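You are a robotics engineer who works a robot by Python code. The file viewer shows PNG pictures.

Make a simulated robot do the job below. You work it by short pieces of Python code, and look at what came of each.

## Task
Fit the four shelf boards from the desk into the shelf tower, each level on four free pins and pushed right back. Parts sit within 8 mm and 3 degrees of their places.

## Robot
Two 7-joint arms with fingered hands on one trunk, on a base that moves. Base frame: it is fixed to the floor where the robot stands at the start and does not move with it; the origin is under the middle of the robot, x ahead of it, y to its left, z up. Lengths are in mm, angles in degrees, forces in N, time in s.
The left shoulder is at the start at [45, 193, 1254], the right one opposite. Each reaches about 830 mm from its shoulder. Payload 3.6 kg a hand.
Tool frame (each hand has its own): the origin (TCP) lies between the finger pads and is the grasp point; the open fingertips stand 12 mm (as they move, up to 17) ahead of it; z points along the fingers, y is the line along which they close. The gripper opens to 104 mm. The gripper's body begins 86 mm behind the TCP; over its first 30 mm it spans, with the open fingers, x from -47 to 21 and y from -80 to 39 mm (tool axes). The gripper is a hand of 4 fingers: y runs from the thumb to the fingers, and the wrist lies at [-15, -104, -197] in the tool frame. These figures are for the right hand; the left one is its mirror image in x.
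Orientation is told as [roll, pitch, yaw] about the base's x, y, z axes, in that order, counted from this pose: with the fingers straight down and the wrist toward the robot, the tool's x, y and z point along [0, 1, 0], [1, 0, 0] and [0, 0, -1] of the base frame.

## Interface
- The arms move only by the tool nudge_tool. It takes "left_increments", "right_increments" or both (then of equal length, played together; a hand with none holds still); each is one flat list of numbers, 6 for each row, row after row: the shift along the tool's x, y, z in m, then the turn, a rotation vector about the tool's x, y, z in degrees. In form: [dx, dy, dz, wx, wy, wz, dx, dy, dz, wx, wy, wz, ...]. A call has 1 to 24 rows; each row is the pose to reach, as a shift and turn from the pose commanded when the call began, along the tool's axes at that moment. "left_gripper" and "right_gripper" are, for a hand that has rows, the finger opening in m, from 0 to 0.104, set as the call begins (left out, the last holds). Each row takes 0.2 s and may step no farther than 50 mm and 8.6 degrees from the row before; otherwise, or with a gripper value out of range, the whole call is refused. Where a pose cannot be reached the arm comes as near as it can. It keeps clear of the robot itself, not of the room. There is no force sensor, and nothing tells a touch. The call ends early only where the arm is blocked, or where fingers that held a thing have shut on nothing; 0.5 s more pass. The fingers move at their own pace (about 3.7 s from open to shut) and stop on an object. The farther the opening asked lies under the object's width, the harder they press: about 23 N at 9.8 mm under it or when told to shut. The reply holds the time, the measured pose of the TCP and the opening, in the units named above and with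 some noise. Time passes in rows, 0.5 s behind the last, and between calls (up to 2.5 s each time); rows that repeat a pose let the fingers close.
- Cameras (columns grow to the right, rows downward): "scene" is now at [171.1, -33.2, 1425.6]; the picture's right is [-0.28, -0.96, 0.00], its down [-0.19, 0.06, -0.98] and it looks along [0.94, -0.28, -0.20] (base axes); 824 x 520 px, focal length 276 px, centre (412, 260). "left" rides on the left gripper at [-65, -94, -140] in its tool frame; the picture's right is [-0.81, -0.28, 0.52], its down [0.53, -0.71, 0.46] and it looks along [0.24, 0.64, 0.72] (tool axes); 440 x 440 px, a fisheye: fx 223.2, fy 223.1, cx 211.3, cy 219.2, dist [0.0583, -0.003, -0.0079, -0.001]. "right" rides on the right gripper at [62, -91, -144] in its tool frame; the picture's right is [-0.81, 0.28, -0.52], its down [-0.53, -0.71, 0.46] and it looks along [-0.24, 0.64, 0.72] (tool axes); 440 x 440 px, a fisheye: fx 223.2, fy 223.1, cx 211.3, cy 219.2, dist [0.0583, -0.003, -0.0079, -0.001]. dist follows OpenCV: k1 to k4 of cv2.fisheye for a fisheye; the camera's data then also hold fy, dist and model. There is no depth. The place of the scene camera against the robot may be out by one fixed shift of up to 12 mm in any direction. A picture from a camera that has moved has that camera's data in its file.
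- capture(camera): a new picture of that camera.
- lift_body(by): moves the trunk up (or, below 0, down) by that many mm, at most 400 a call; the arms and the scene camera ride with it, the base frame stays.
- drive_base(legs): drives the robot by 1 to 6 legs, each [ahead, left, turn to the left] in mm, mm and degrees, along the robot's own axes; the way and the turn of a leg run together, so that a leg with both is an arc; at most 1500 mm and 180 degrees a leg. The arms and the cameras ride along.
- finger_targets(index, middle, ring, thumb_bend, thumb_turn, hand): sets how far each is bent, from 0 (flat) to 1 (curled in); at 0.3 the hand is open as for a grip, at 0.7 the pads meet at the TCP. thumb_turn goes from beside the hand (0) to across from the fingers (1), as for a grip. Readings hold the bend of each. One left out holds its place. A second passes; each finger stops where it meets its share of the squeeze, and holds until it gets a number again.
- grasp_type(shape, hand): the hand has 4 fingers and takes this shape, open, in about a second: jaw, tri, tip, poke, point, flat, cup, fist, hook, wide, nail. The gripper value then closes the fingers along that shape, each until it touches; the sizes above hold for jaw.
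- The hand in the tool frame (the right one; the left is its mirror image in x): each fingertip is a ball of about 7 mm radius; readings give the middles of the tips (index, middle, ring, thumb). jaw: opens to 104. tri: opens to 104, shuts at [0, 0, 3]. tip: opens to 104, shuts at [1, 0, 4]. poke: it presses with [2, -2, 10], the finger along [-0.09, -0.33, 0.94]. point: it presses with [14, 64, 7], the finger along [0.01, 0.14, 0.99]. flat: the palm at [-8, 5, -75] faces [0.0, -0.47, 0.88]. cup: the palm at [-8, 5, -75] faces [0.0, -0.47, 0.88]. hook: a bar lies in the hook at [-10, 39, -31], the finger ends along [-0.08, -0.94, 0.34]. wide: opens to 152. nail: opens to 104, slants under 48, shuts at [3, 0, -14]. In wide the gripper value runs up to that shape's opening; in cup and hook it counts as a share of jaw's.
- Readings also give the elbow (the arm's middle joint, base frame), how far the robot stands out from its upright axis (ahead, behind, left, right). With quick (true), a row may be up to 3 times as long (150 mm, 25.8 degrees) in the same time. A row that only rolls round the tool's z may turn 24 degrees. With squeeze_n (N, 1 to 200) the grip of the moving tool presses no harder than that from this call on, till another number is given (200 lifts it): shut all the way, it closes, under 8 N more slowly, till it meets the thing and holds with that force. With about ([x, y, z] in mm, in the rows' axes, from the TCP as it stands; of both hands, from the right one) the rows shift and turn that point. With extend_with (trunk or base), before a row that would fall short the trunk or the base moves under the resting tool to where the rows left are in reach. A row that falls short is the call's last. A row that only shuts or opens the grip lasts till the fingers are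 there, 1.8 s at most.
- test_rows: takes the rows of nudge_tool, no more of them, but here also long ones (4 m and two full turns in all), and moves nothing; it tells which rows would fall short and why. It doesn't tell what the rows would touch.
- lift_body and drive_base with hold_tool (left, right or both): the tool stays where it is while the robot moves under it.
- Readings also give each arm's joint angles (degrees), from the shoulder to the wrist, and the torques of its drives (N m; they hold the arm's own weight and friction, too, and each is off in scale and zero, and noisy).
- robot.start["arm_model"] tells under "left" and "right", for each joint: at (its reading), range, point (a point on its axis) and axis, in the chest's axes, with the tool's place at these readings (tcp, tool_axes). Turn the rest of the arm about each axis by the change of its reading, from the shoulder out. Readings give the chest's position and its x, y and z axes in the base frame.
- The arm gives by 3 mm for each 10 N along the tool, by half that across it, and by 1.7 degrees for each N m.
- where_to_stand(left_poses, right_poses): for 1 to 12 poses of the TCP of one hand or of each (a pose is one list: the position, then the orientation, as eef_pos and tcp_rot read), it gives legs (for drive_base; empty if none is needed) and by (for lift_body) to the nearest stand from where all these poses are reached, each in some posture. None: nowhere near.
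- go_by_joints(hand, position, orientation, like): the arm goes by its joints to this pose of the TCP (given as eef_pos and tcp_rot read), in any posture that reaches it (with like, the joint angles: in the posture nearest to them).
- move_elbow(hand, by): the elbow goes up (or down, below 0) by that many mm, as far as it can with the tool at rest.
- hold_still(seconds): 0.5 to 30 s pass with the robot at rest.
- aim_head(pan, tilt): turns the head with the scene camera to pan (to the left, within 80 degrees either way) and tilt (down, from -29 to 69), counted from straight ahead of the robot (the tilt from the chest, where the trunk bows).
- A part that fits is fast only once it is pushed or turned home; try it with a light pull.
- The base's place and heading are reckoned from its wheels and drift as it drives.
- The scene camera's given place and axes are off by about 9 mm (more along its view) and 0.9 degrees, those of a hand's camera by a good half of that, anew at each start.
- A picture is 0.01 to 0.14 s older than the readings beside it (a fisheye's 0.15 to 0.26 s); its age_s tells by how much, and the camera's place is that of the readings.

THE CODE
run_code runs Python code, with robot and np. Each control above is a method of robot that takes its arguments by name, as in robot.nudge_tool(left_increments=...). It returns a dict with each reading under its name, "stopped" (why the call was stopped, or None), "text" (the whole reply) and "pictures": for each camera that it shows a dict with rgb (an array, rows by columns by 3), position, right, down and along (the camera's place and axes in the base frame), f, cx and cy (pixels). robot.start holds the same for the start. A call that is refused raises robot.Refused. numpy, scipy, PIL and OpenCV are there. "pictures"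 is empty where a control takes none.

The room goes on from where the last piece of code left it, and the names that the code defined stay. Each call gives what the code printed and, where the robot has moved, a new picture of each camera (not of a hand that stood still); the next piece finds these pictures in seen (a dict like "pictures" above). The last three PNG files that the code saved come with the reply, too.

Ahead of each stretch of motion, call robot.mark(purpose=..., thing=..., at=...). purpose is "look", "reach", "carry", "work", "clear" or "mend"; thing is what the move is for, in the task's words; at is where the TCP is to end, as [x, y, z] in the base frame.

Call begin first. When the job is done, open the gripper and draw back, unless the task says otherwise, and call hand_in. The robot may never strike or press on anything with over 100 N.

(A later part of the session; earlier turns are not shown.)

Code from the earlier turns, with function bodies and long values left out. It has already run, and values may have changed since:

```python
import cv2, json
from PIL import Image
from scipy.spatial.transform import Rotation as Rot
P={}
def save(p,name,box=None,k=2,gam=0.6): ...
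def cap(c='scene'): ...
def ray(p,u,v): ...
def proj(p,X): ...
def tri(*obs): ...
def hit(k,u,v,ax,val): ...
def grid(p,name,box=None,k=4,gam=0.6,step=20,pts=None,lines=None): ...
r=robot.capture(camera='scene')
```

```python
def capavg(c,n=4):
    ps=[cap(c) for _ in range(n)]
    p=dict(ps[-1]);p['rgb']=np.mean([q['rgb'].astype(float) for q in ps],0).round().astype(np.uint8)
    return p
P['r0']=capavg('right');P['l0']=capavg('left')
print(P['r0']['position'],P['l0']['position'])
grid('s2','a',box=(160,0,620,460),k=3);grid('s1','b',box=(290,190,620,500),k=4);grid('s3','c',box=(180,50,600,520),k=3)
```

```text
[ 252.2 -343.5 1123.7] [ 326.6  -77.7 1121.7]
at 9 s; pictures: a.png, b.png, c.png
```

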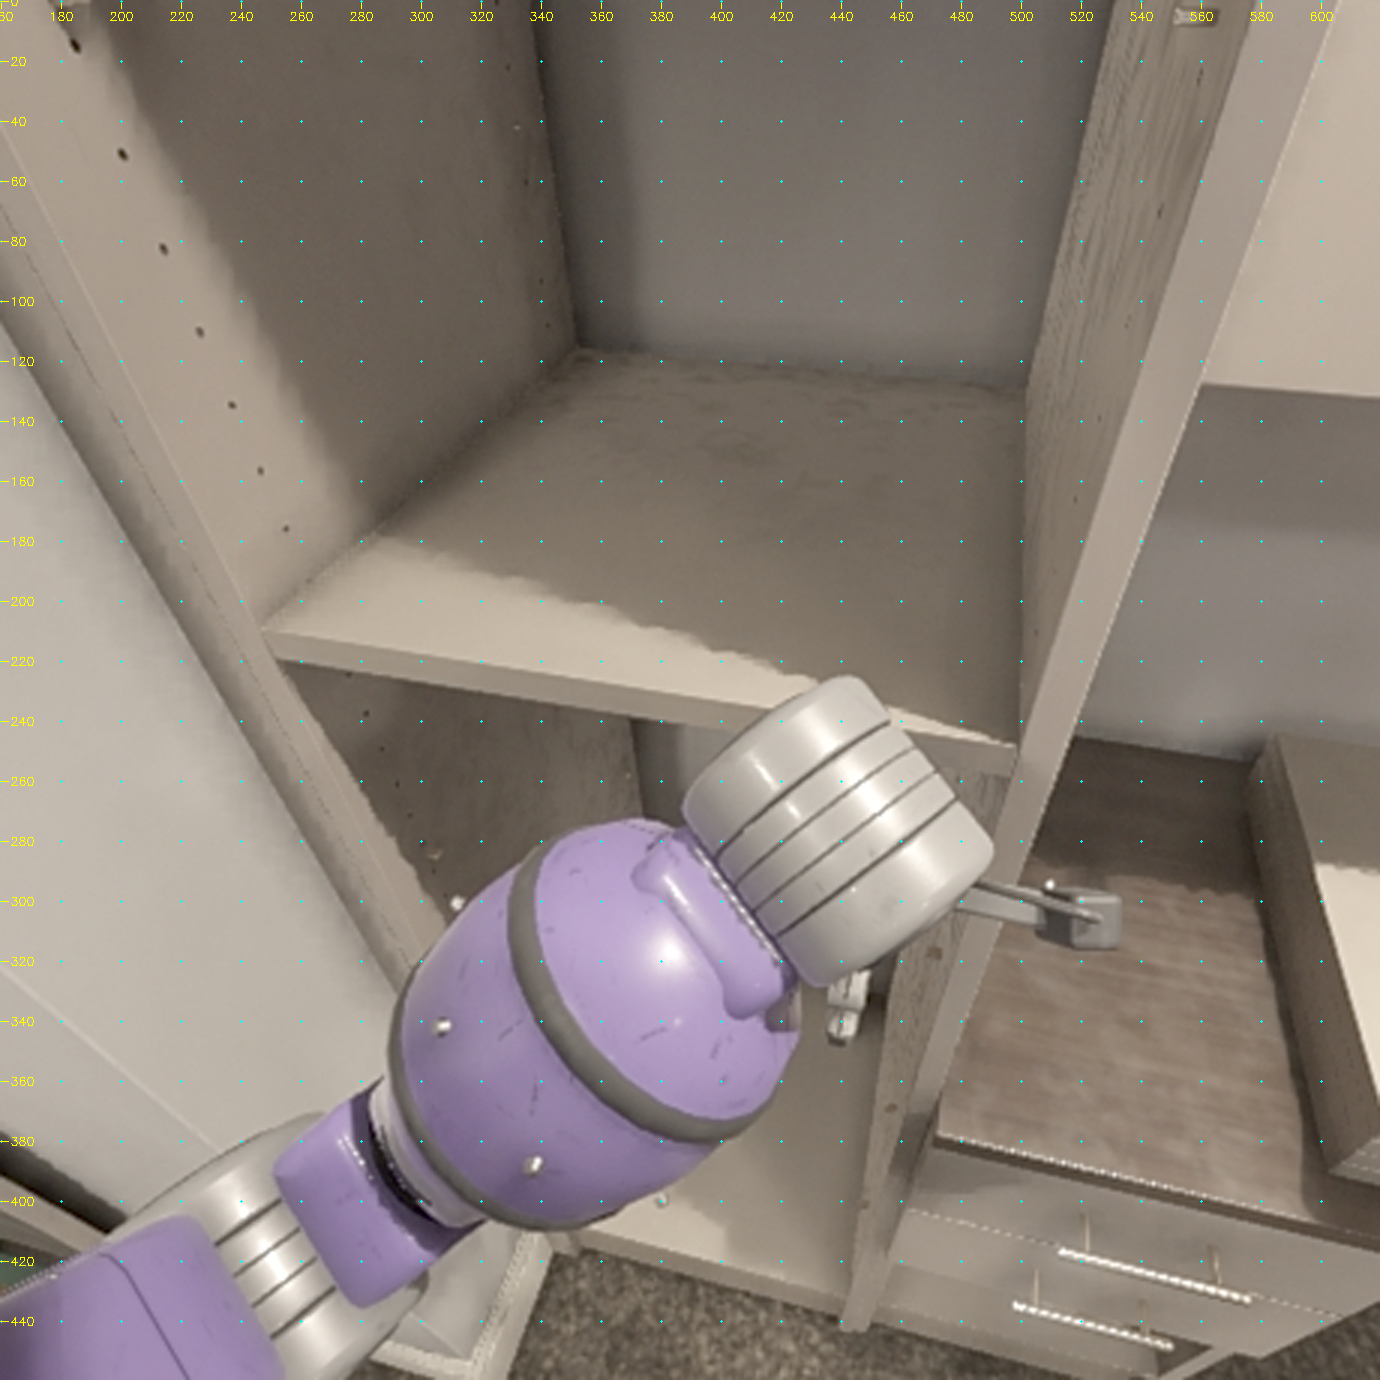

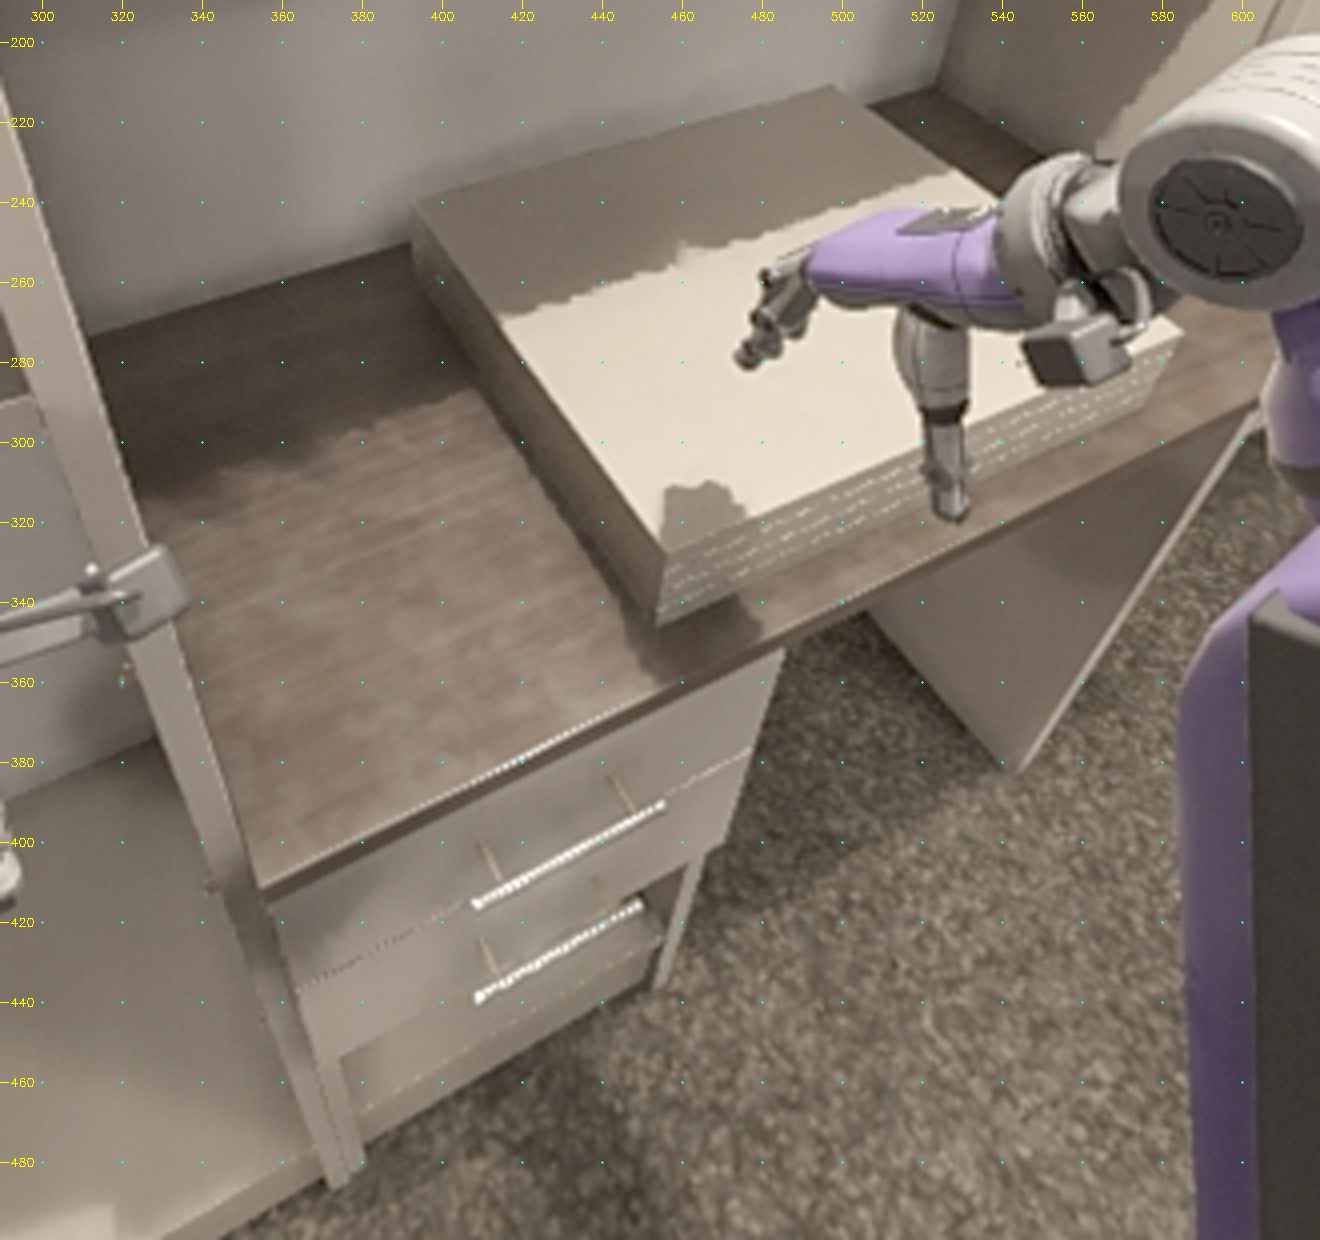

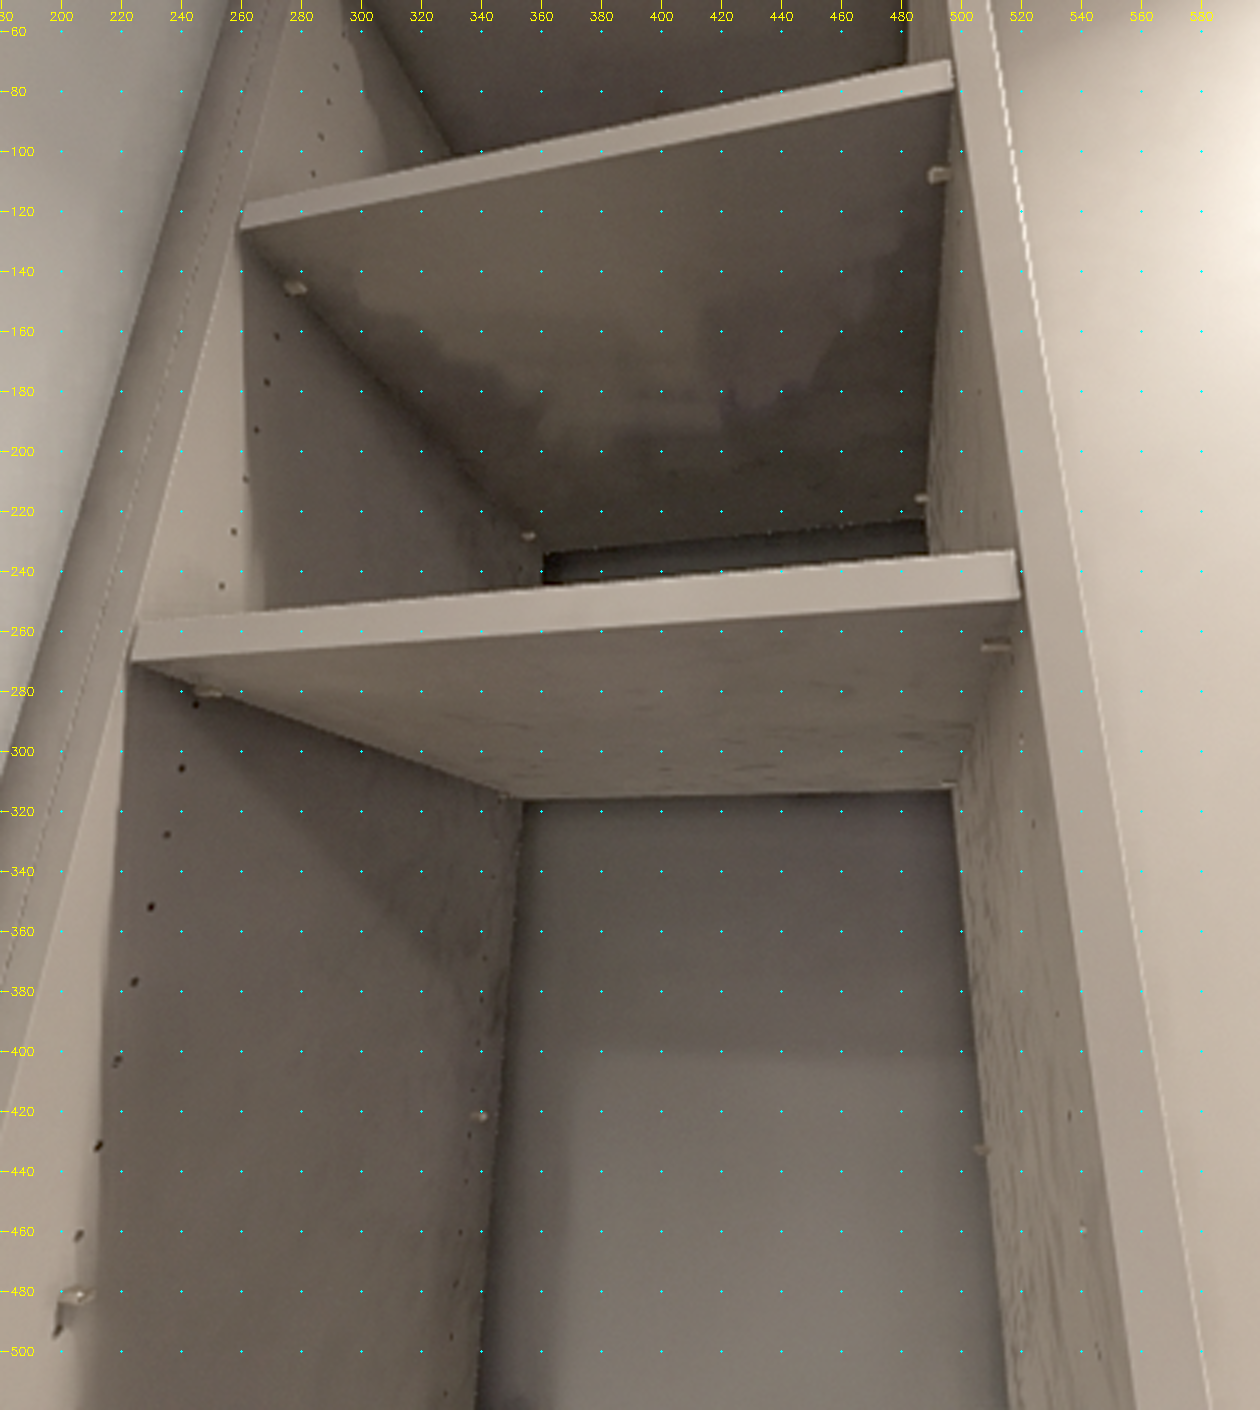

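```python
from scipy.optimize import least_squares
M0=dict(yaw=-9.5,ox=435,oy=-85,W=400,t=18,D=410,sf=3,zA=1107,th=18,zB=1612,zC=1875,xf=40,xb=370,z4=1347,z3=830,z2=570,z1=310,
 xd=-25,zd=765,yd0=-18,yd1=-850,xw=430,bx=215,by=-490,byaw=0,bw=398,bd=400,xh=40,zh=1330,hp=32,xu=100,zu=1200)
for c in ['scene','left','right']:
    for a in ['tx','ty','tz','rx','ry','rz']: M0[c+a]=0.
for a in 'xyz': M0['sb'+a]=0.
CAM={k:{'s':'scene','l':'left','r':'right'}[k[0]] for k in P}
ST={k:0 for k in P}
def Rz(a): 
    a=np.radians(a);return np.array([[np.cos(a),-np.sin(a),0],[np.sin(a),np.cos(a),0],[0,0,1]])
def Rx(a): return Rot.from_euler('x',a,degrees=True).as_matrix()
def Ry(a): return Rot.from_euler('y',a,degrees=True).as_matrix()
def stT(M,st):
    s='' if st==0 else str(st)
    return Rz(M['yaw'+s]),np.array([M['ox'+s],M['oy'+s],0])
def camF(M,k):
    p=P[k];c={'s':'scene','l':'left','r':'right'}[k[0]]
    A=np.c_[p['right'],p['down'],p['along']]
    pos=p['position']+A@np.array([M[c+'tx'],M[c+'ty'],M[c+'tz']])
    if c=='scene': pos=pos+np.array([M['sbx'],M['sby'],M['sbz']])
    A=A@Rot.from_rotvec(np.radians([M[c+'rx'],M[c+'ry'],M[c+'rz']])).as_matrix()
    R,o=stT(M,ST[k]);A=R.T@A
    q=dict(p);q.update(position=R.T@(pos-o),right=A[:,0],down=A[:,1],along=A[:,2]);return q
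def stk(M,sx,sy,n):
    return np.array([M['bx'],M['by'],M['zd']+n*M['th']])+Rz(M['byaw'])@np.array([sx*M['bd']/2,sy*M['bw']/2,0])
_cc={}
def ev(M,e):
    if e not in _cc: _cc[e]=compile(e,'e','eval')
    return np.array(eval(_cc[e],{'stk':lambda *a:stk(M,*a),'np':np,'M':M,**EVX},M),float)
EVX={}
def zz(box,k): return lambda x,y:((x+.5)/k-.5+box[0],(y+.5)/k-.5+box[1])
a=zz((160,0),3);b=zz((290,190),4);c=zz((180,50),3);h=zz((0,0),3);d2=zz((0,0),2)
OBS=[('s2','sf,W,zA',a(262,628)),('s2','sf,W,zA-th',a(280,658)),('s2','sf,0,zA',a(1017,746)),('s2','sf,0,zA-th',a(1009,775)),
('s2','D,W,zA',a(578,347)),('s2','D,0,zA',a(1027,390)),('s2','xf,5,z4',a(1196,16)),('s2','xf,5,z3',a(935,953)),('s2','xf,5,z2',a(890,1108)),('s2','xf,5,z1',a(864,1205)),
('s2','xf,W-5,z3',a(436,856)),('s2','0,0,0',a(840,1328)),('s2','0,-t,0',a(865,1332)),('s2','xd,yd0,zd',a(938,1133)),('s2','stk(1,1,4)',a(1276,734)),('s2','stk(-1,1,0)',a(1328,1172)),('s2','stk(-1,1,4)',(622,376.5)),('s2','stk(1,-1,4)',(767,272)),
('s1','stk(1,1,4)',b(411,204)),('s1','stk(1,-1,4)',b(831,84)),('s1','stk(-1,1,4)',b(665,553)),('s1','stk(-1,1,0)',b(655,628)),('s1','stk(-1,-1,4)',b(1184,331)),('s1','stk(-1,-1,0)',b(1143,406)),('s1','xd,yd0,zd',b(262,886)),('s1','0,0,0',b(330,1189)),('s1','xf,5,z4',(207,62.5)),('s1','sf,0,zA',b(32,397)),('s1','xf,5,z2',b(210,886)),
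('s3','sf,W,zB',c(131,661)),('s3','sf,W,zB+th',c(137,620)),('s3','sf,0,zB',c(1021,597)),('s3','sf,0,zB+th',c(1015,549)),('s3','D,W,zB',c(524,800)),('s3','D,0,zB',c(952,789)),
('s3','sf,W,zC',c(240,229)),('s3','sf,0,zC',c(954,88)),('s3','sf,0,zC+th',c(951,59)),('s3','D,W,zC',c(544,553)),('s3','D,0,zC',c(925,519)),
('s3','xf,W-5,z4',c(78,1296)),('s3','xb,W-5,z4',c(480,1116)),('s3','xb,5,z4',c(982,1150)),
('s0','xf,5,z4',(378,274)),('s0','xb,W-5,z4',(202,240)),('s0','sf,0,zA',(387,479)),('s0','stk(1,1,4)',(483,412)),('s0','stk(1,-1,4)',(617,400)),('s0','D,W,zB',(196,122)),
('s4','sf,W,zA',d2(1411,757)),('s4','sf,W,zA-th',d2(1395,780)),('s4','xf,W-5,z3',d2(1340,966)),('s5','stk(1,1,4)',d2(260,803)),('s5','stk(1,-1,4)',d2(549,601)),
('r0','stk(1,1,4)',h(706,433)),('r0','stk(-1,1,4)',h(436,750)),('r0','stk(-1,1,0)',h(405,790)),('r0','stk(-1,-1,4)',h(979,1111)),('r0','xd,yd0,zd',h(42,541)),('r0','xd,yd1,zd',h(1010,1203)),('r0','xw,yd0,zd',h(468,298)),
('l0','sf,0,zA',h(549,203)),('l0','sf,0,zA-th',h(617,291)),('l0','xd,yd0,zd',h(990,855)),('l0','stk(1,1,4)',h(1007,203)),('l0','xf,5,z3',h(848,677)),('l0','0,0,0',h(995,942)),('s1','xw,yd1,zd',b(935,87)),
]
for i,q in enumerate([(75,46),(122,154),(163,249),(199,332),(232,405),(260,470),(286,528)]): OBS.append(('s2',f'xh,W,zh-{i}*hp',a(*q)))
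for i,q in enumerate([(57,1331),(79,1235),(98,1146),(117,1061),(134,982),(151,906),(166,834),(181,768),(195,705)]): OBS.append(('s3',f'xh,W,zh+{i}*hp',c(*q)))
for i,q in enumerate([(1627,536),(1591,587),(1558,634),(1527,678),(1500,717),(1474,754)]): OBS.append(('s4',f'xh,W,zh-{i+2}*hp',d2(*q)))
PRI={}
for cc,s in [('scene',1),('left',.55),('right',.55)]:
    for x in ['tx','ty']: PRI[cc+x]=(0,5*s)
    PRI[cc+'tz']=(0,8*s)
    for x in ['rx','ry','rz']: PRI[cc+x]=(0,.6*s)
for x in 'xyz': PRI['sb'+x]=(0,4)
EDG=[]
def fit(M,free,OBS=(),EDG=(),pri=None,verbose=True,ew=1.):
    pri={**PRI,**(pri or {})}
    ks=set(o[0] for o in OBS)|set(e[0] for e in EDG)
    def res(x):
        N=dict(M);N.update(zip(free,x));C={k:camF(N,k) for k in ks};r=[]
        for k,e,uv in OBS: r.append((proj(C[k],ev(N,e))[0]-uv)/0.7)
        for k,e1,e2,dc,w in EDG:
            q=C[k];n=np.cross(ev(N,e1)-q['position'],ev(N,e2)-q['position']);n/=np.linalg.norm(n)
            r.append(ew*w*q['f']*(dc@np.array([q['right']@n,q['down']@n,q['along']@n])))
        r.append([(N[k]-pri[k][0])/pri[k][1] if k in pri else (N[k]-M[k])/300 for k in free])
        return np.nan_to_num(np.concatenate(r))
    s=least_squares(res,[M[k] for k in free],loss='soft_l1',x_scale='jac')
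    N=dict(M);N.update(zip(free,map(float,s.x)));sd=np.sqrt(np.diag(np.linalg.pinv(s.jac.T@s.jac)))
    if verbose: print('; '.join(f'{k}={N[k]:.2f}±{e:.2f}' for k,e in zip(free,sd)),'rms',np.sqrt(np.mean(s.fun**2)).round(2))
    return N
M=fit(M0,list(M0),OBS)
for k,e,uv in OBS:
    d=proj(camF(M,k),ev(M,e))[0]-uv
    if np.linalg.norm(d)>1.2: print(k,e,d)
```

```text
yaw=-7.85±0.08; ox=433.73±3.78; oy=-80.41±3.96; W=387.17±5.98; t=36.11±3.09; D=438.63±10.89; sf=0.28±4.34; zA=1100.59±4.33; th=18.99±0.44; zB=1594.21±7.90; zC=1848.88±11.43; xf=43.25±5.00; xb=390.97±10.29; z4=1340.10±5.03; z3=867.24±6.64; z2=617.49±10.47; z1=360.35±15.55; xd=-28.53±3.70; zd=752.38±7.71; yd0=-21.63±1.00; yd1=-930.11±15.31; xw=435.44±11.01; bx=197.50±6.97; by=-509.93±7.99; byaw=-0.69±0.15; bw=437.22±7.05; bd=385.25±6.21; xh=42.14±4.90; zh=1327.70±4.93; hp=32.06±0.50; xu=100.00±300.00; zu=1200.00±300.00; scenetx=-5.81±0.81; scenety=-2.28±0.74; scenetz=0.39±1.81; scenerx=-0.16±0.06; scenery=-0.31±0.06; scenerz=-0.52±0.04; lefttx=-4.39±4.12; leftty=0.42±2.31; lefttz=-3.09±4.88; leftrx=0.13±0.20; leftry=0.48±0.20; leftrz=-0.02±0.19; righttx=0.88±2.56; rightty=-1.21±2.80; righttz=7.07±5.19; rightrx=-0.02±0.21; rightry=-0.14±0.26; rightrz=-0.22±0.15; sbx=-7.56±4.45; sby=-4.57±4.43; sbz=-7.27±5.80 rms 0.64
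s1 xf,5,z4 [ 1.788 -0.63 ]
s0 stk(1,1,4) [-1.305  0.19 ]
s4 xf,W-5,z3 [-1.382  0.198]
r0 stk(-1,1,4) [ 2.035 -1.581]
l0 xf,5,z3 [ 1.024 -1.051]
at 9 s; pictures: none, as the robot has not moved
```

```python
from scipy.ndimage import map_coordinates, gaussian_filter
def edge(M,k,e1,e2,t0=0.05,t1=0.95,rng=2.5,n=30,pol=0,thr=2.0,w=1.,q=None):
    q=q or camF(M,k);A=ev(M,e1);B=ev(M,e2)
    g=gaussian_filter(np.sqrt(np.asarray(q['rgb'],float).mean(2)*255),0.6)
    ts=np.linspace(t0,t1,n);X=A+np.outer(ts,B-A);U=proj(q,X);U2=proj(q,X+(B-A)*1e-3);out=[];offs=[];tt=[]
    H,Wd=g.shape
    for t,u,u2 in zip(ts,U,U2):
        if not np.all(np.isfinite(u)) or not(4<u[0]<Wd-5 and 4<u[1]<H-5): continue
        d=(u2-u)/np.linalg.norm(u2-u);nn=np.array([-d[1],d[0]]);s=np.arange(-rng-.5,rng+.51,.1)
        pr=np.mean([map_coordinates(g,[u[1]+s*nn[1]+j*d[1],u[0]+s*nn[0]+j*d[0]],order=1) for j in(-2,-1,0,1,2)],0)
        gr=pr[10:]-pr[:-10];ss=s[5:-5];gg=abs(gr) if pol==0 else gr*pol
        i=np.argmax(gg)
        if gg[i]<thr or i==0 or i==len(gg)-1: continue
        m=(abs(ss-ss[i])<1.0)&(gg>0.6*gg[i]);o=np.sum(ss[m]*(gg[m]-.6*gg[i]))/np.sum(gg[m]-.6*gg[i])
        out.append(u+o*nn);offs.append(o);tt.append(t)
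    if len(out)<5: return None
    out=np.array(out);offs=np.array(offs);tt=np.array(tt);sl=np.linalg.norm(out-out[0],axis=1)
    best=None
    for i in range(len(out)):
        for j in range(i+2,len(out)):
            pr=offs[i]+(offs[j]-offs[i])*(sl-sl[i])/max(sl[j]-sl[i],1e-6);m=abs(pr-offs)<0.45
            if best is None or m.sum()>best.sum(): best=m
    if best.sum()<5: return None
    out=out[best];A3=np.c_[q['right'],q['down'],q['along']]
    dc=np.array([ray(q,*u)[1]@A3 for u in out])
    return (k,e1,e2,dc,w*2.5*np.sqrt(3/len(dc)))
def showE(M,k,E,name,box=None,kk=2,gam=.6):
    q=camF(M,k);A3=np.c_[q['right'],q['down'],q['along']]
    grid(q,name,box=box,k=kk,gam=gam,step=40)
    im=np.array(Image.open(name+'.png'));bx=box or (0,0)
    f=lambda u,v:(int(round((u-bx[0]+.5)*kk-.5)),int(round((v-bx[1]+.5)*kk-.5)))
    for e in E:
        if e and e[0]==k:
            for u in proj(q,q['position']+100*e[3]@A3.T): cv2.circle(im,f(*u),2,(255,0,0),-1)
    Image.fromarray(im).save(name+'.png')
def eres(M,E,lim=0.):
    for k,e1,e2,dc,w in E:
        q=camF(M,k);n=np.cross(ev(M,e1)-q['position'],ev(M,e2)-q['position']);n/=np.linalg.norm(n)
        r=q['f']*(dc@np.array([q['right']@n,q['down']@n,q['along']@n]))
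        if np.sqrt(np.mean(r**2))>lim: print(k,e1,'|',e2,len(r),r.mean().round(2),r.std().round(2))
def top(n): return [(f'stk(1,1,{n})',f'stk(1,-1,{n})'),(f'stk(1,1,{n})',f'stk(-1,1,{n})'),(f'stk(-1,1,{n})',f'stk(-1,-1,{n})'),(f'stk(1,-1,{n})',f'stk(-1,-1,{n})')]
M['t']=19
LS=[]
for k in ['s0','s1','s2','s5','r0','l0']:
    for e in top(4): LS.append((k,*e))
for k in ['s1','s2','r0','l0']: LS+= [(k,'xd,yd0,zd','xd,yd1,zd'),(k,'xw,yd0,zd','xw,-290,zd')]
for k in ['s1','r0']: LS+=[(k,'stk(-1,1,0)','stk(-1,-1,0)'),(k,'xd,yd1,zd','xw,yd1,zd')]
LS+=[('r0','xd,yd0,zd','xw,yd0,zd')]
for k,z0,z1 in [('s0',1100,1590),('s1',800,1400),('s2',800,1350),('s3',1350,2000),('l0',850,1130)]: LS+=[(k,f'0,0,{z0}',f'0,0,{z1}'),(k,f'0,-t,{z0}',f'0,-t,{z1}')]
for k,z0,z1 in [('s2',900,1350),('s3',1350,2000),('s4',900,1330)]: LS+=[(k,f'0,W,{z0}',f'0,W,{z1}')]
for k in ['s0','s1','s2','s4','l0']: LS+=[(k,'sf,0,zA','sf,W,zA'),(k,'sf,0,zA-th','sf,W,zA-th')]
LS+=[('s3','sf,0,zB','sf,W,zB'),('s3','sf,0,zB+th','sf,W,zB+th'),('s3','sf,0,zC','sf,W,zC'),('s3','sf,0,zC+th','sf,W,zC+th'),('s3','D,0,zB','D,W,zB'),('s0','D,0,zB','D,W,zB'),('s3','D,0,zC','D,W,zC')]
E0=[e for e in (edge(M,*l) for l in LS) if e and len(e[3])>=8]
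OBS=[o for o in OBS if o[1]!='0,-t,0']
PRI['hp']=(32,0.1)
M=fit(M,list(M0),OBS,E0)
eres(M,E0,0.5)
showE(M,'s2',E0,'a');showE(M,'r0',E0,'b',kk=3)
C=lambda k:camF(M,k)
print('skirting corner',hit(C('l0'),*h(775,1132),2,0),hit(C('s2'),325,465,2,0))
print('bookcase base',hit(C('l0'),*h(612,1182),2,0),hit(C('l0'),*h(638,1318),2,0),hit(C('s2'),222,505,2,0))
for z in (700,800,900): print('bookcase top',hit(C('s2'),138,378,2,z),hit(C('s2'),0,510,2,z))
```

```text
yaw=-7.82±0.06; ox=432.24±3.03; oy=-78.84±2.70; W=388.03±1.33; t=18.74±0.22; D=440.49±2.08; sf=3.05±0.60; zA=1100.50±3.59; th=19.17±0.18; zB=1594.06±4.09; zC=1848.97±4.62; xf=46.53±0.95; xb=394.26±2.49; z4=1339.82±3.75; z3=866.95±3.96; z2=615.94±5.27; z1=358.76±8.35; xd=-25.60±1.24; zd=748.22±4.20; yd0=-20.68±0.92; yd1=-932.82±5.10; xw=443.92±3.38; bx=204.39±2.24; by=-512.76±2.70; byaw=-0.64±0.09; bw=441.84±2.41; bd=389.01±2.18; xh=45.18±0.50; zh=1327.54±3.73; hp=32.02±0.10; xu=100.00±300.00; zu=1200.00±300.00; scenetx=-5.77±0.45; scenety=-2.67±0.42; scenetz=0.30±0.40; scenerx=-0.18±0.04; scenery=-0.31±0.04; scenerz=-0.54±0.02; lefttx=-6.63±3.18; leftty=0.22±2.11; lefttz=-1.02±3.75; leftrx=0.10±0.13; leftry=0.45±0.12; leftrz=0.13±0.11; righttx=0.92±2.21; rightty=-0.01±2.41; righttz=11.39±4.27; rightrx=0.05±0.10; rightry=-0.06±0.14; rightrz=-0.26±0.08; sbx=-6.01±3.08; sby=-2.48±2.75; sbz=-7.57±3.84 rms 0.42
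s1 xd,yd1,zd | xw,yd1,zd 15 -0.15 0.68
s0 0,0,1100 | 0,0,1590 25 0.6 0.25
s0 0,-t,1100 | 0,-t,1590 25 -0.24 0.58
s1 0,-t,800 | 0,-t,1400 26 0.63 0.23
s3 0,-t,1350 | 0,-t,2000 21 -0.85 0.09
skirting corner [-184.2  424.     0. ] [-180.9  429.5    0. ]
bookcase base [-228.  749.    0.] [-493.4  747.6    0. ] [-378.3  743.4    0. ]
bookcase top [-186.8  732.6  700. ] [-428.3  759.1  700. ]
bookcase top [-202.5  628.5  800. ] [-407.1  650.9  800. ]
bookcase top [-218.3  524.4  900. ] [-385.9  542.8  900. ]
at 9 s; pictures: a.png, b.png
```

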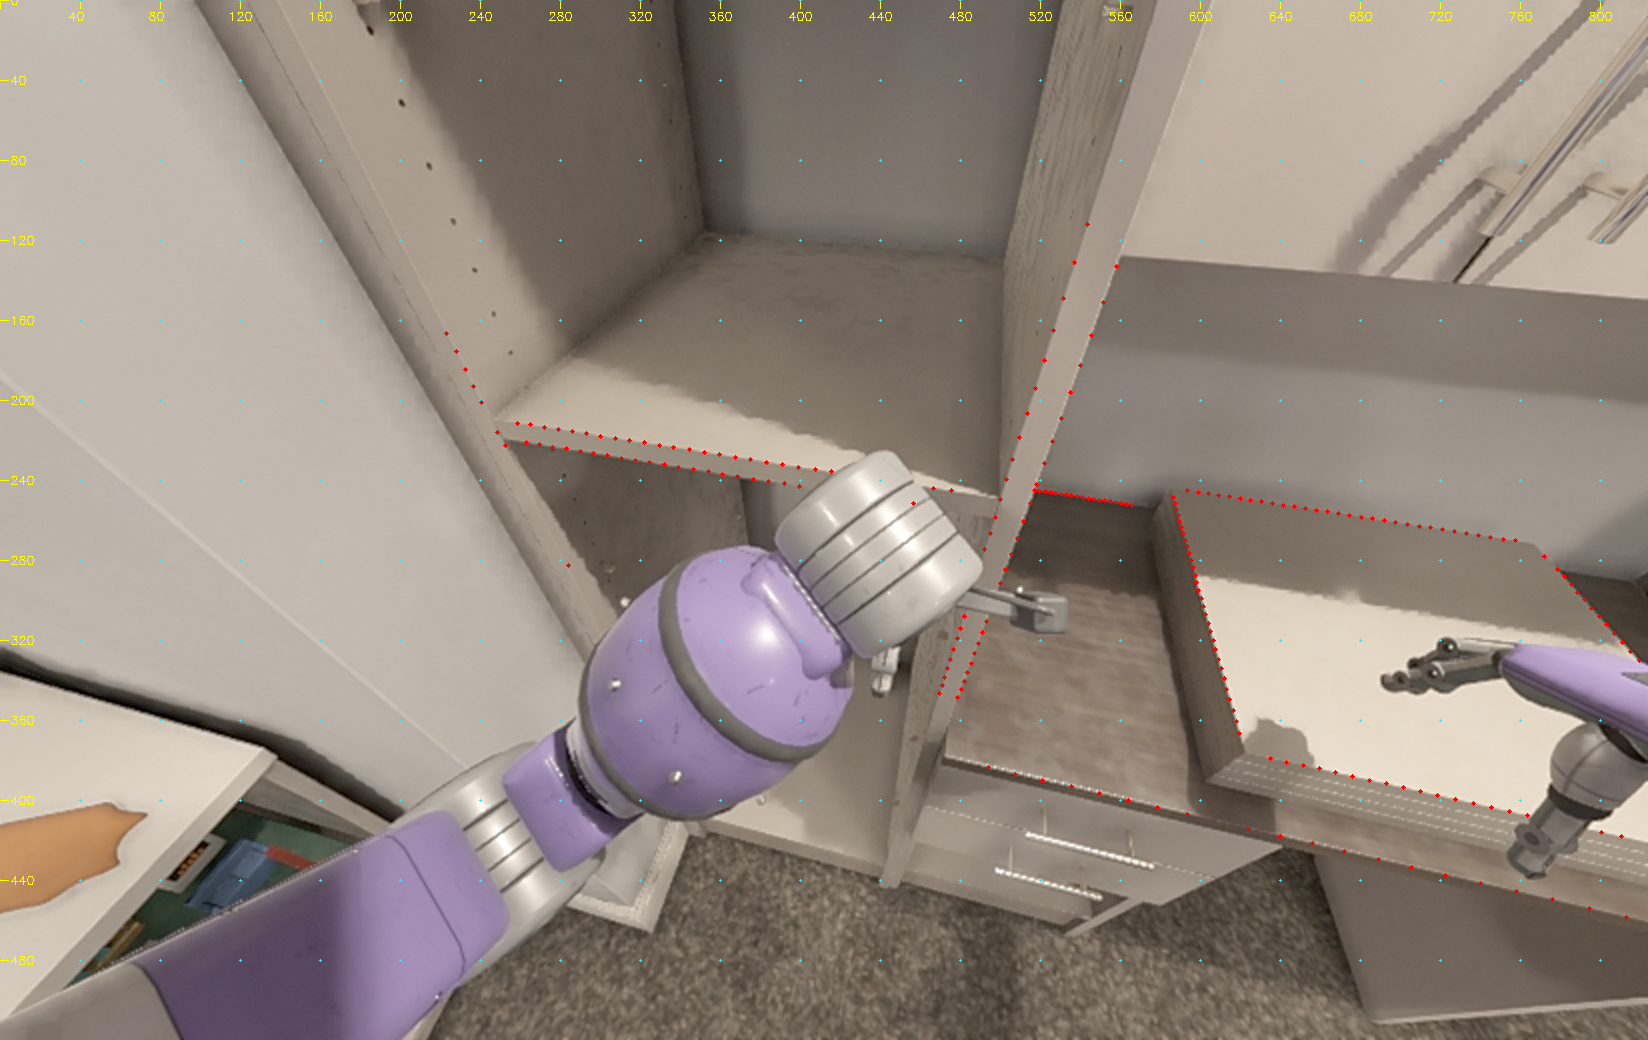

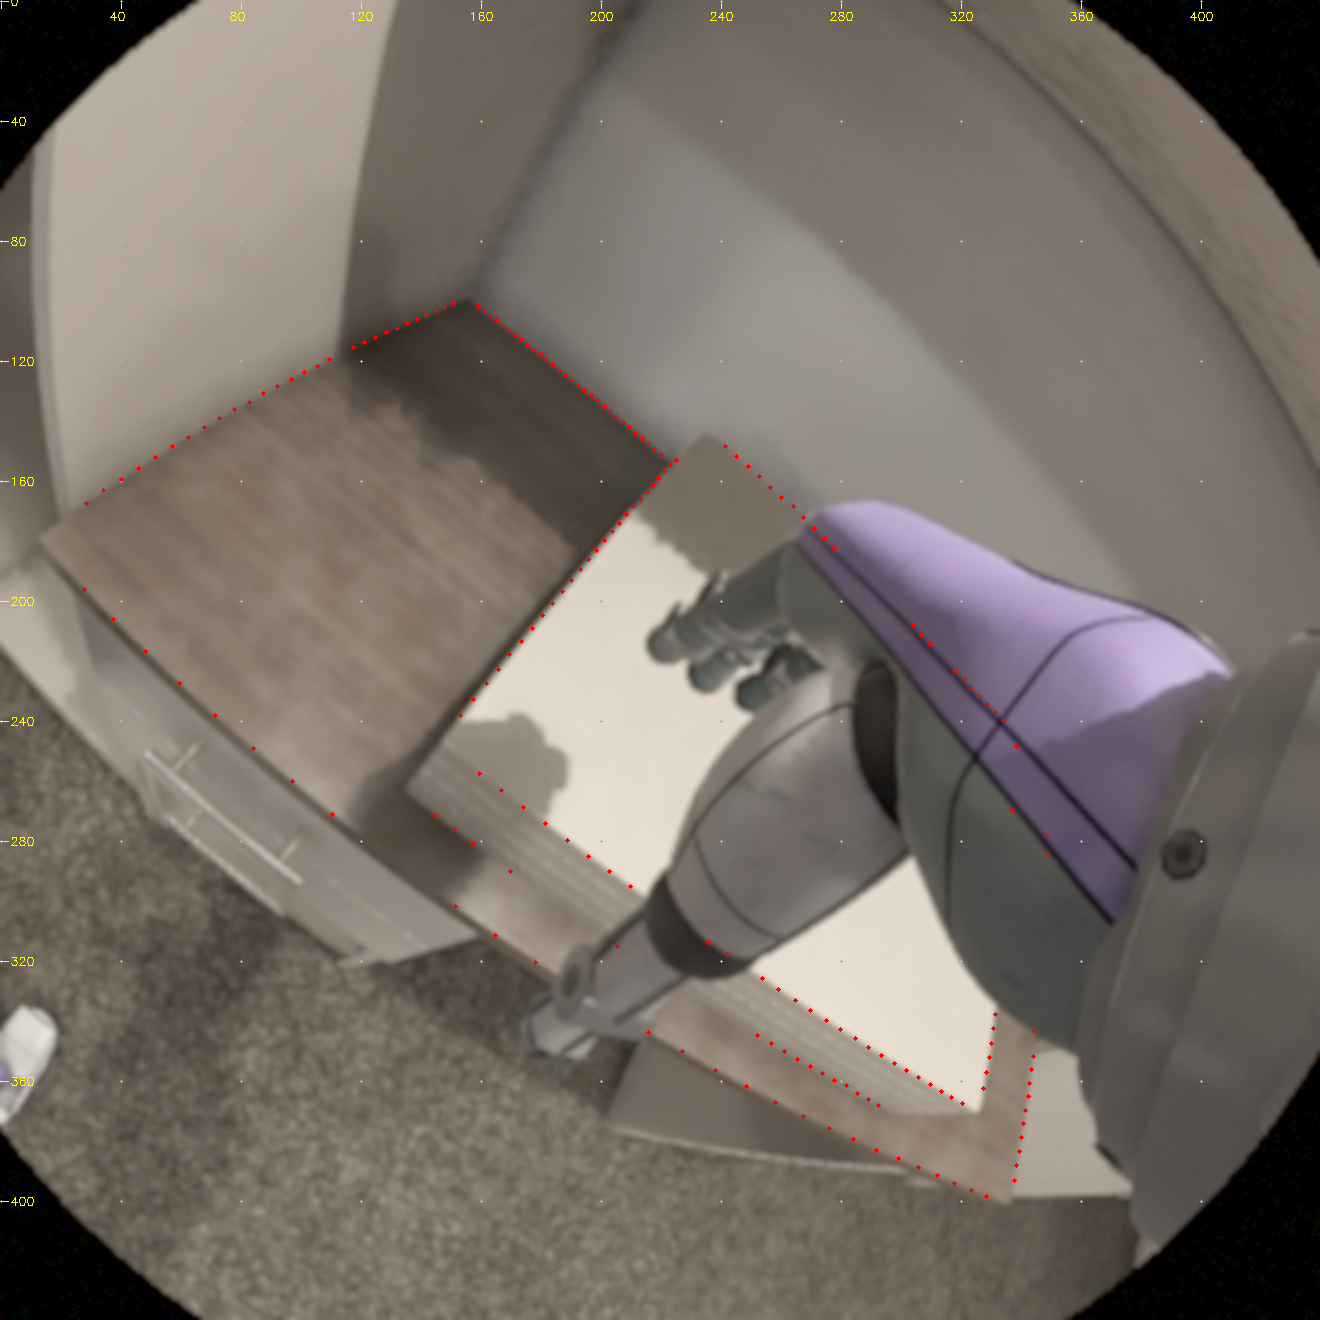

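```python
robot.mark(purpose='look',thing='grip for the shelf boards',at=[341,-405,981])
r=robot.aim_head(pan=-35,tilt=30)
r=robot.finger_targets(index=0.0,middle=0.0,ring=0.0,thumb_bend=1.0,thumb_turn=1.0,hand='right')
print(r['text']);RD=r
P['s6']=capavg('scene');P['r6']=capavg('right');ST['s6']=ST['r6']=0
grid('s6','a',box=(450,260,640,400),k=7,gam=.8);grid('r6','b',k=3,gam=.8)
def hn(t): 
    t=np.atleast_2d(t)-[0,5,-75];return np.c_[t[:,0],t@[0,.883,.469],t@[0,-.469,.883]].round(1)
print(hn(r['right_fingertips']))
```

```text
t: 12.1
left_eef_pos: [419.2, -11.8, 982.1]
left_tcp_rot: [0.0, 0.0, 0.0]
left_width: 103.7
left_shape: jaw
left_bend: [0.3, 0.3, 0.3, 0.3, 0.97]
left_fingertips: [[-6.9, 57.5, 3.5], [10.5, 58.8, 3.9], [27.9, 60.0, -0.1], [0.5, -59.0, 1.8]]
left_joint angles: [50.2, 6.9, -47.8, 122.9, 0.3, -113.8, 48.2]
left_joint torques: [11.56, -1.6, 3.58, 5.08, -0.49, 0.38, -0.03]
left_elbow: [219.9, 210.3, 994.5]
right_eef_pos: [341.1, -405.2, 981.0]
right_tcp_rot: [0.0, 0.0, 0.1]
right_width: 31.6
right_shape: fingers
right_bend: [0.21, 0.08, 0.01, 0.95, 0.86]
right_fingertips: [[9.0, 71.0, -3.3], [-9.6, 96.5, -11.5], [-32.1, 96.9, -23.2], [10.7, 28.4, -21.8]]
right_joint angles: [-5.8, 44.3, 39.8, 129.9, 55.7, -81.8, 5.6]
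right_joint torques: [2.92, 9.66, 5.2, 3.75, 0.0, 0.68, 0.03]
right_elbow: [-25.2, -423.0, 1054.4]
trunk travel left (down, up): [-479.0, 57.0]
robot x, y, heading: [1.7, 0.1, 0.2]
stands out: [496.0, 260.0, 283.0, 499.0]
chest position: [26.7, 1.0, 1260.1]
chest axes: [[0.9451, 0.0, -0.3267], [0.0, 1.0, 0.0], [0.3267, 0.0, 0.9451]]
head pan, tilt: [-35.0, 30.0]
[[  9.   91.9  32.4]
 [ -9.6 110.6  13.2]
 [-32.1 105.4   2.6]
 [ 10.7  45.6  36. ]]
at 12 s; pictures: scene, right, a.png, b.png
```

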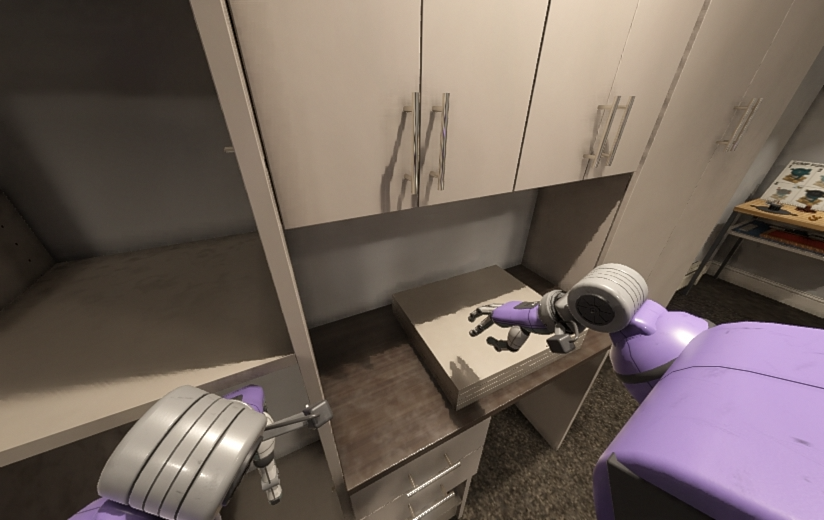

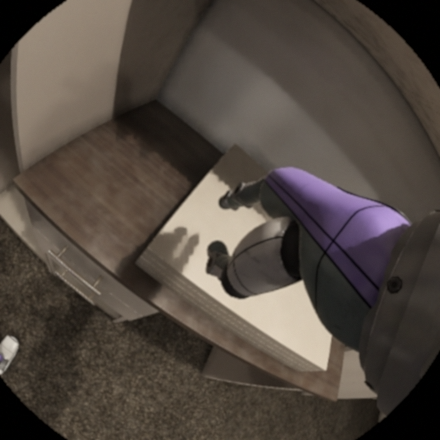

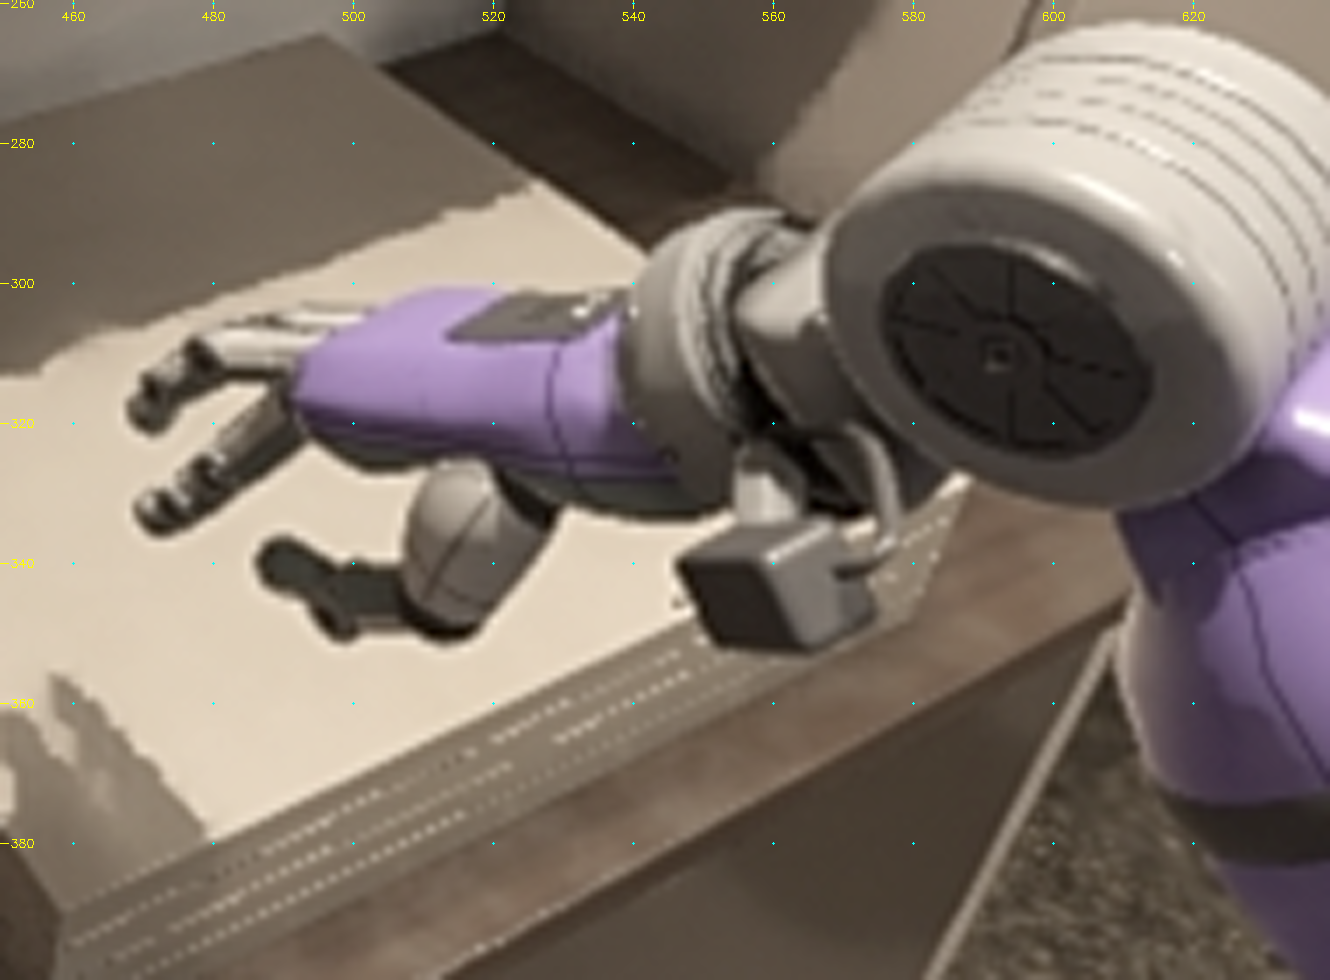

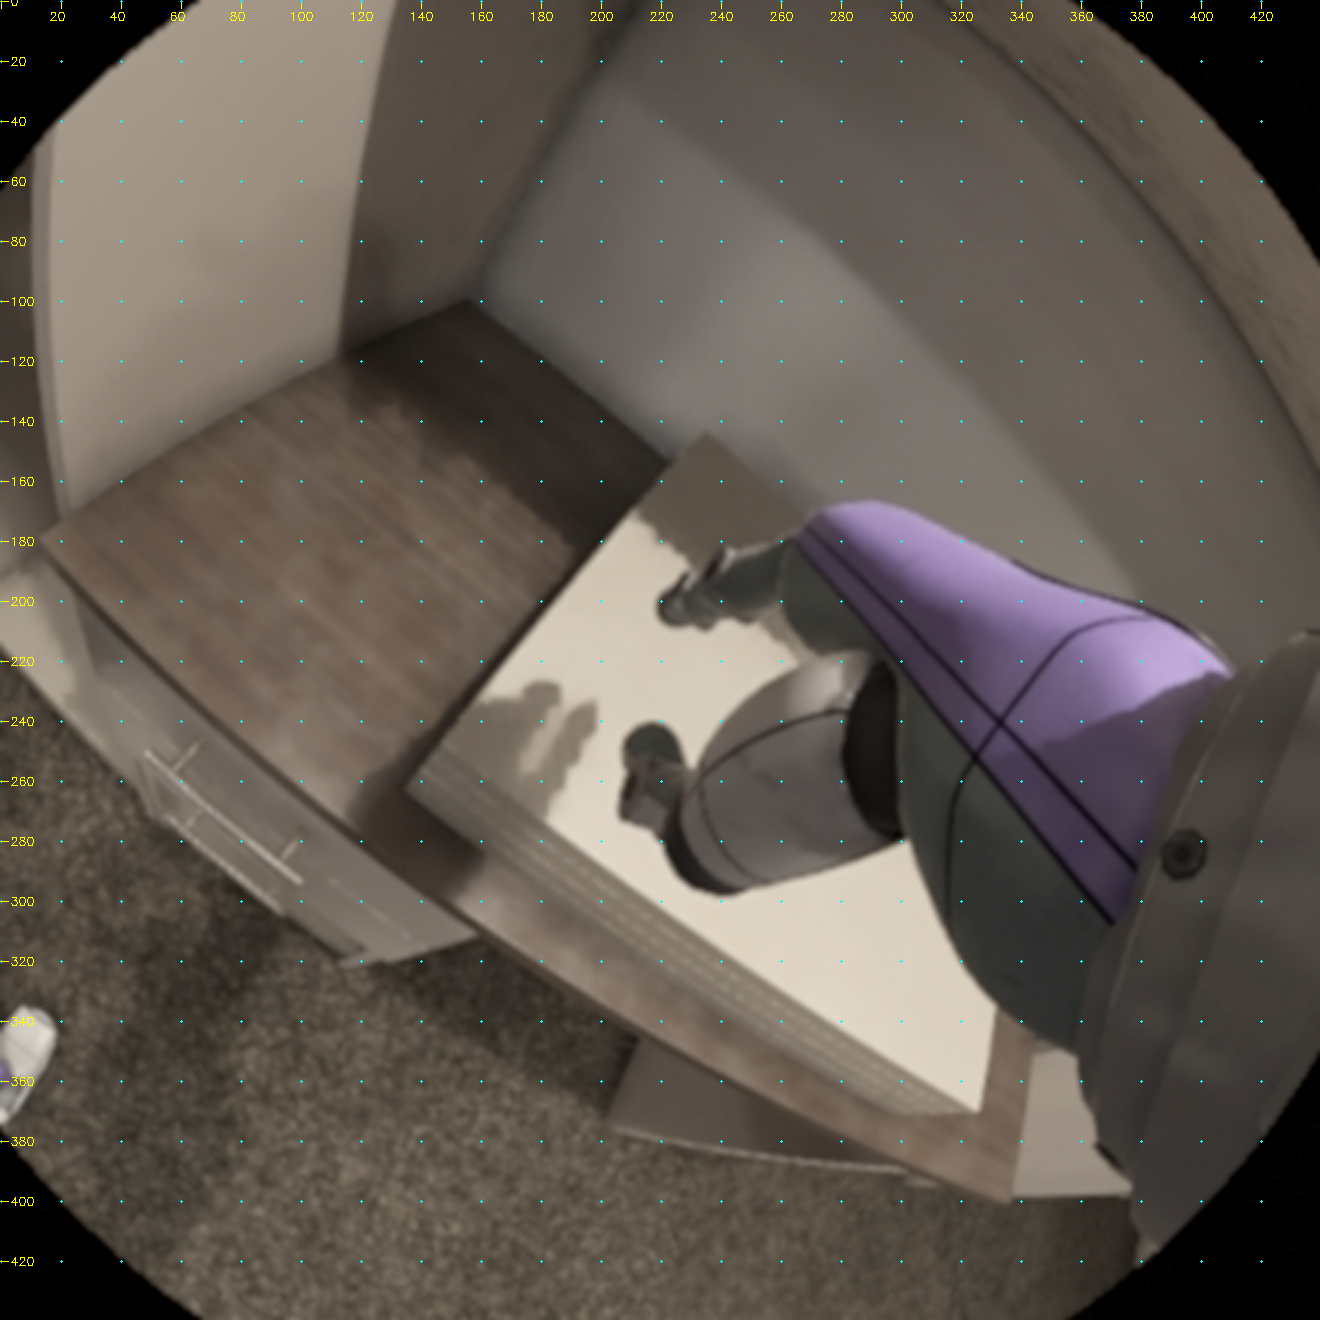

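```python
AM=robot.start['arm_model']
R0=np.array([[0,1,0],[1,0,0],[0,0,-1.]]).T
def rpy2R(r): return Rot.from_euler('xyz',r,degrees=True).as_matrix()@R0
def R2rpy(R): return Rot.from_matrix(R@R0.T).as_euler('xyz',degrees=True)
def rod(a,t):
    K=np.array([[0,-a[2],a[1]],[a[2],0,-a[0]],[-a[1],a[0],0]]);return np.eye(3)+np.sin(t)*K+(1-np.cos(t))*K@K
AMn={s:dict(at=np.array(m['at']),pt=np.array(m['point']),ax=np.array(m['axis'])/np.linalg.norm(m['axis'],axis=1)[:,None],tcp=np.array(m['tcp']),R=Rot.from_matrix(np.array(m['tool_axes']).T).as_matrix(),rg=np.array(m['range'])) for s,m in AM.items()}
def fk(s,q):
    m=AMn[s];R=np.eye(3);t=np.zeros(3);pts=[];axs=[]
    for i in range(7):
        pts.append(R@m['pt'][i]+t);axs.append(R@m['ax'][i])
        Ri=rod(m['ax'][i],np.radians(q[i]-m['at'][i]));t=t+R@(m['pt'][i]-Ri@m['pt'][i]);R=R@Ri
    return R@m['tcp']+t,R@m['R'],np.array(pts),np.array(axs)
for s in ['left','right']:
    p,R,pts,axs=fk(s,np.zeros(7));print(s,p,'\n',R,'\n',np.c_[pts,axs])
def pose(r,s): return np.array(r[s+'_eef_pos']),rpy2R(r[s+'_tcp_rot'])
def tips(r,s):
    p,R=pose(r,s);return p+np.array(r[s+'_fingertips'])@R.T
def toF(X,st): 
    R,o=stT(M,st);return (np.array(X)-o)@R
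print('feet',hit('l0',375,377,2,30),hit('l0',330,398,2,30))
grid(C('s6'),'a',box=(450,280,560,370),k=10,gam=.8,pts=toF(tips(RD,'right'),0))
grid(C('s1'),'b',box=(260,250,560,430),k=5,gam=.8,pts=toF(np.r_[tips(robot.start,'right'),tips(robot.start,'left')],0))
grid(C('r6'),'c',box=(180,170,300,290),k=7,gam=.8,pts=toF(tips(RD,'right'),0))
print(robot.test_rows(right_increments=[0,0.1,0,0,0,0, 0,0.6,0,0,0,0]))
print('cabinet',tri(('s0',646,321),('s1',522.5,125),('s5',241,227.5),('s6',514,190)),toF(tri(('s0',646,321),('s1',522.5,125),('s5',241,227.5),('s6',514,190))[0],0))
```

```text
left [ -15.425  177.647 -820.382] 
 [[ 0.     0.799 -0.602]
 [ 1.    -0.     0.   ]
 [ 0.    -0.602 -0.799]] 
 [[  20.     124.6      0.       0.      -1.       0.   ]
 [  20.     192.6      0.       1.       0.      -0.   ]
 [  20.023  192.586  -93.614    0.      -0.       1.   ]
 [  49.086  192.592 -311.994   -0.      -1.      -0.   ]
 [  19.879  192.663 -404.193    0.      -0.       1.   ]
 [  19.856  192.644 -600.036   -0.      -1.      -0.   ]
 [  19.851  192.638 -655.007   -0.      -0.       1.   ]]
right [ -15.281 -177.577 -820.529] 
 [[ 0.     0.799 -0.602]
 [ 1.     0.     0.   ]
 [ 0.    -0.602 -0.799]] 
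 [[  20.    -124.6      0.       0.      -1.       0.   ]
 [  20.    -192.6      0.      -1.       0.      -0.   ]
 [  20.034 -192.63   -93.66    -0.       0.      -1.   ]
 [  49.126 -192.672 -312.057    0.      -1.      -0.   ]
 [  19.998 -192.619 -404.306    0.       0.      -1.   ]
 [  20.031 -192.562 -600.111    0.      -1.      -0.   ]
 [  20.034 -192.589 -655.083   -0.       0.      -1.   ]]
feet [  88.4 -123.5   30. ] [93.  83.3 30. ]
{'stopped': None, 'text': 'right hand would fall short: row 2 (row 2: the arm is stretched; short by 240.0 mm and 0.0 degrees; no clear posture reaches the last pose from here; it does with the base 300.0 mm ahead and 0.0 to the left; with extend_with the robot looks for a place from which the rows are in reach)\nright fingertips at the last pose, as now bent (base frame): [[1013.0, -396.0, 984.0], [1038.0, -415.0, 993.0], [1039.0, -438.0, 1004.0], [971.0, -395.0, 1003.0]]', 'right hand would fall short': 'row 2 (row 2: the arm is stretched; short by 240.0 mm and 0.0 degrees; no clear posture reaches the last pose from here; it does with the base 300.0 mm ahead and 0.0 to the left; with extend_with the robot looks for a place from which the rows are in reach)', 'right fingertips at the last pose, as now bent (base frame)': [[1013.0, -396.0, 984.0], [1038.0, -415.0, 993.0], [1039.0, -438.0, 1004.0], [971.0, -395.0, 1003.0]], 'pictures': {}}
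cabinet (array([ 487. , -552.8, 1229.3]), [[1.9, -0.6], [-1.4, 0.1], [0.2, 0.3], [-0.2, 0.4]]) [ 118.762 -462.093 1229.3  ]
at 12 s; pictures: scene, a.png, b.png, c.png
```

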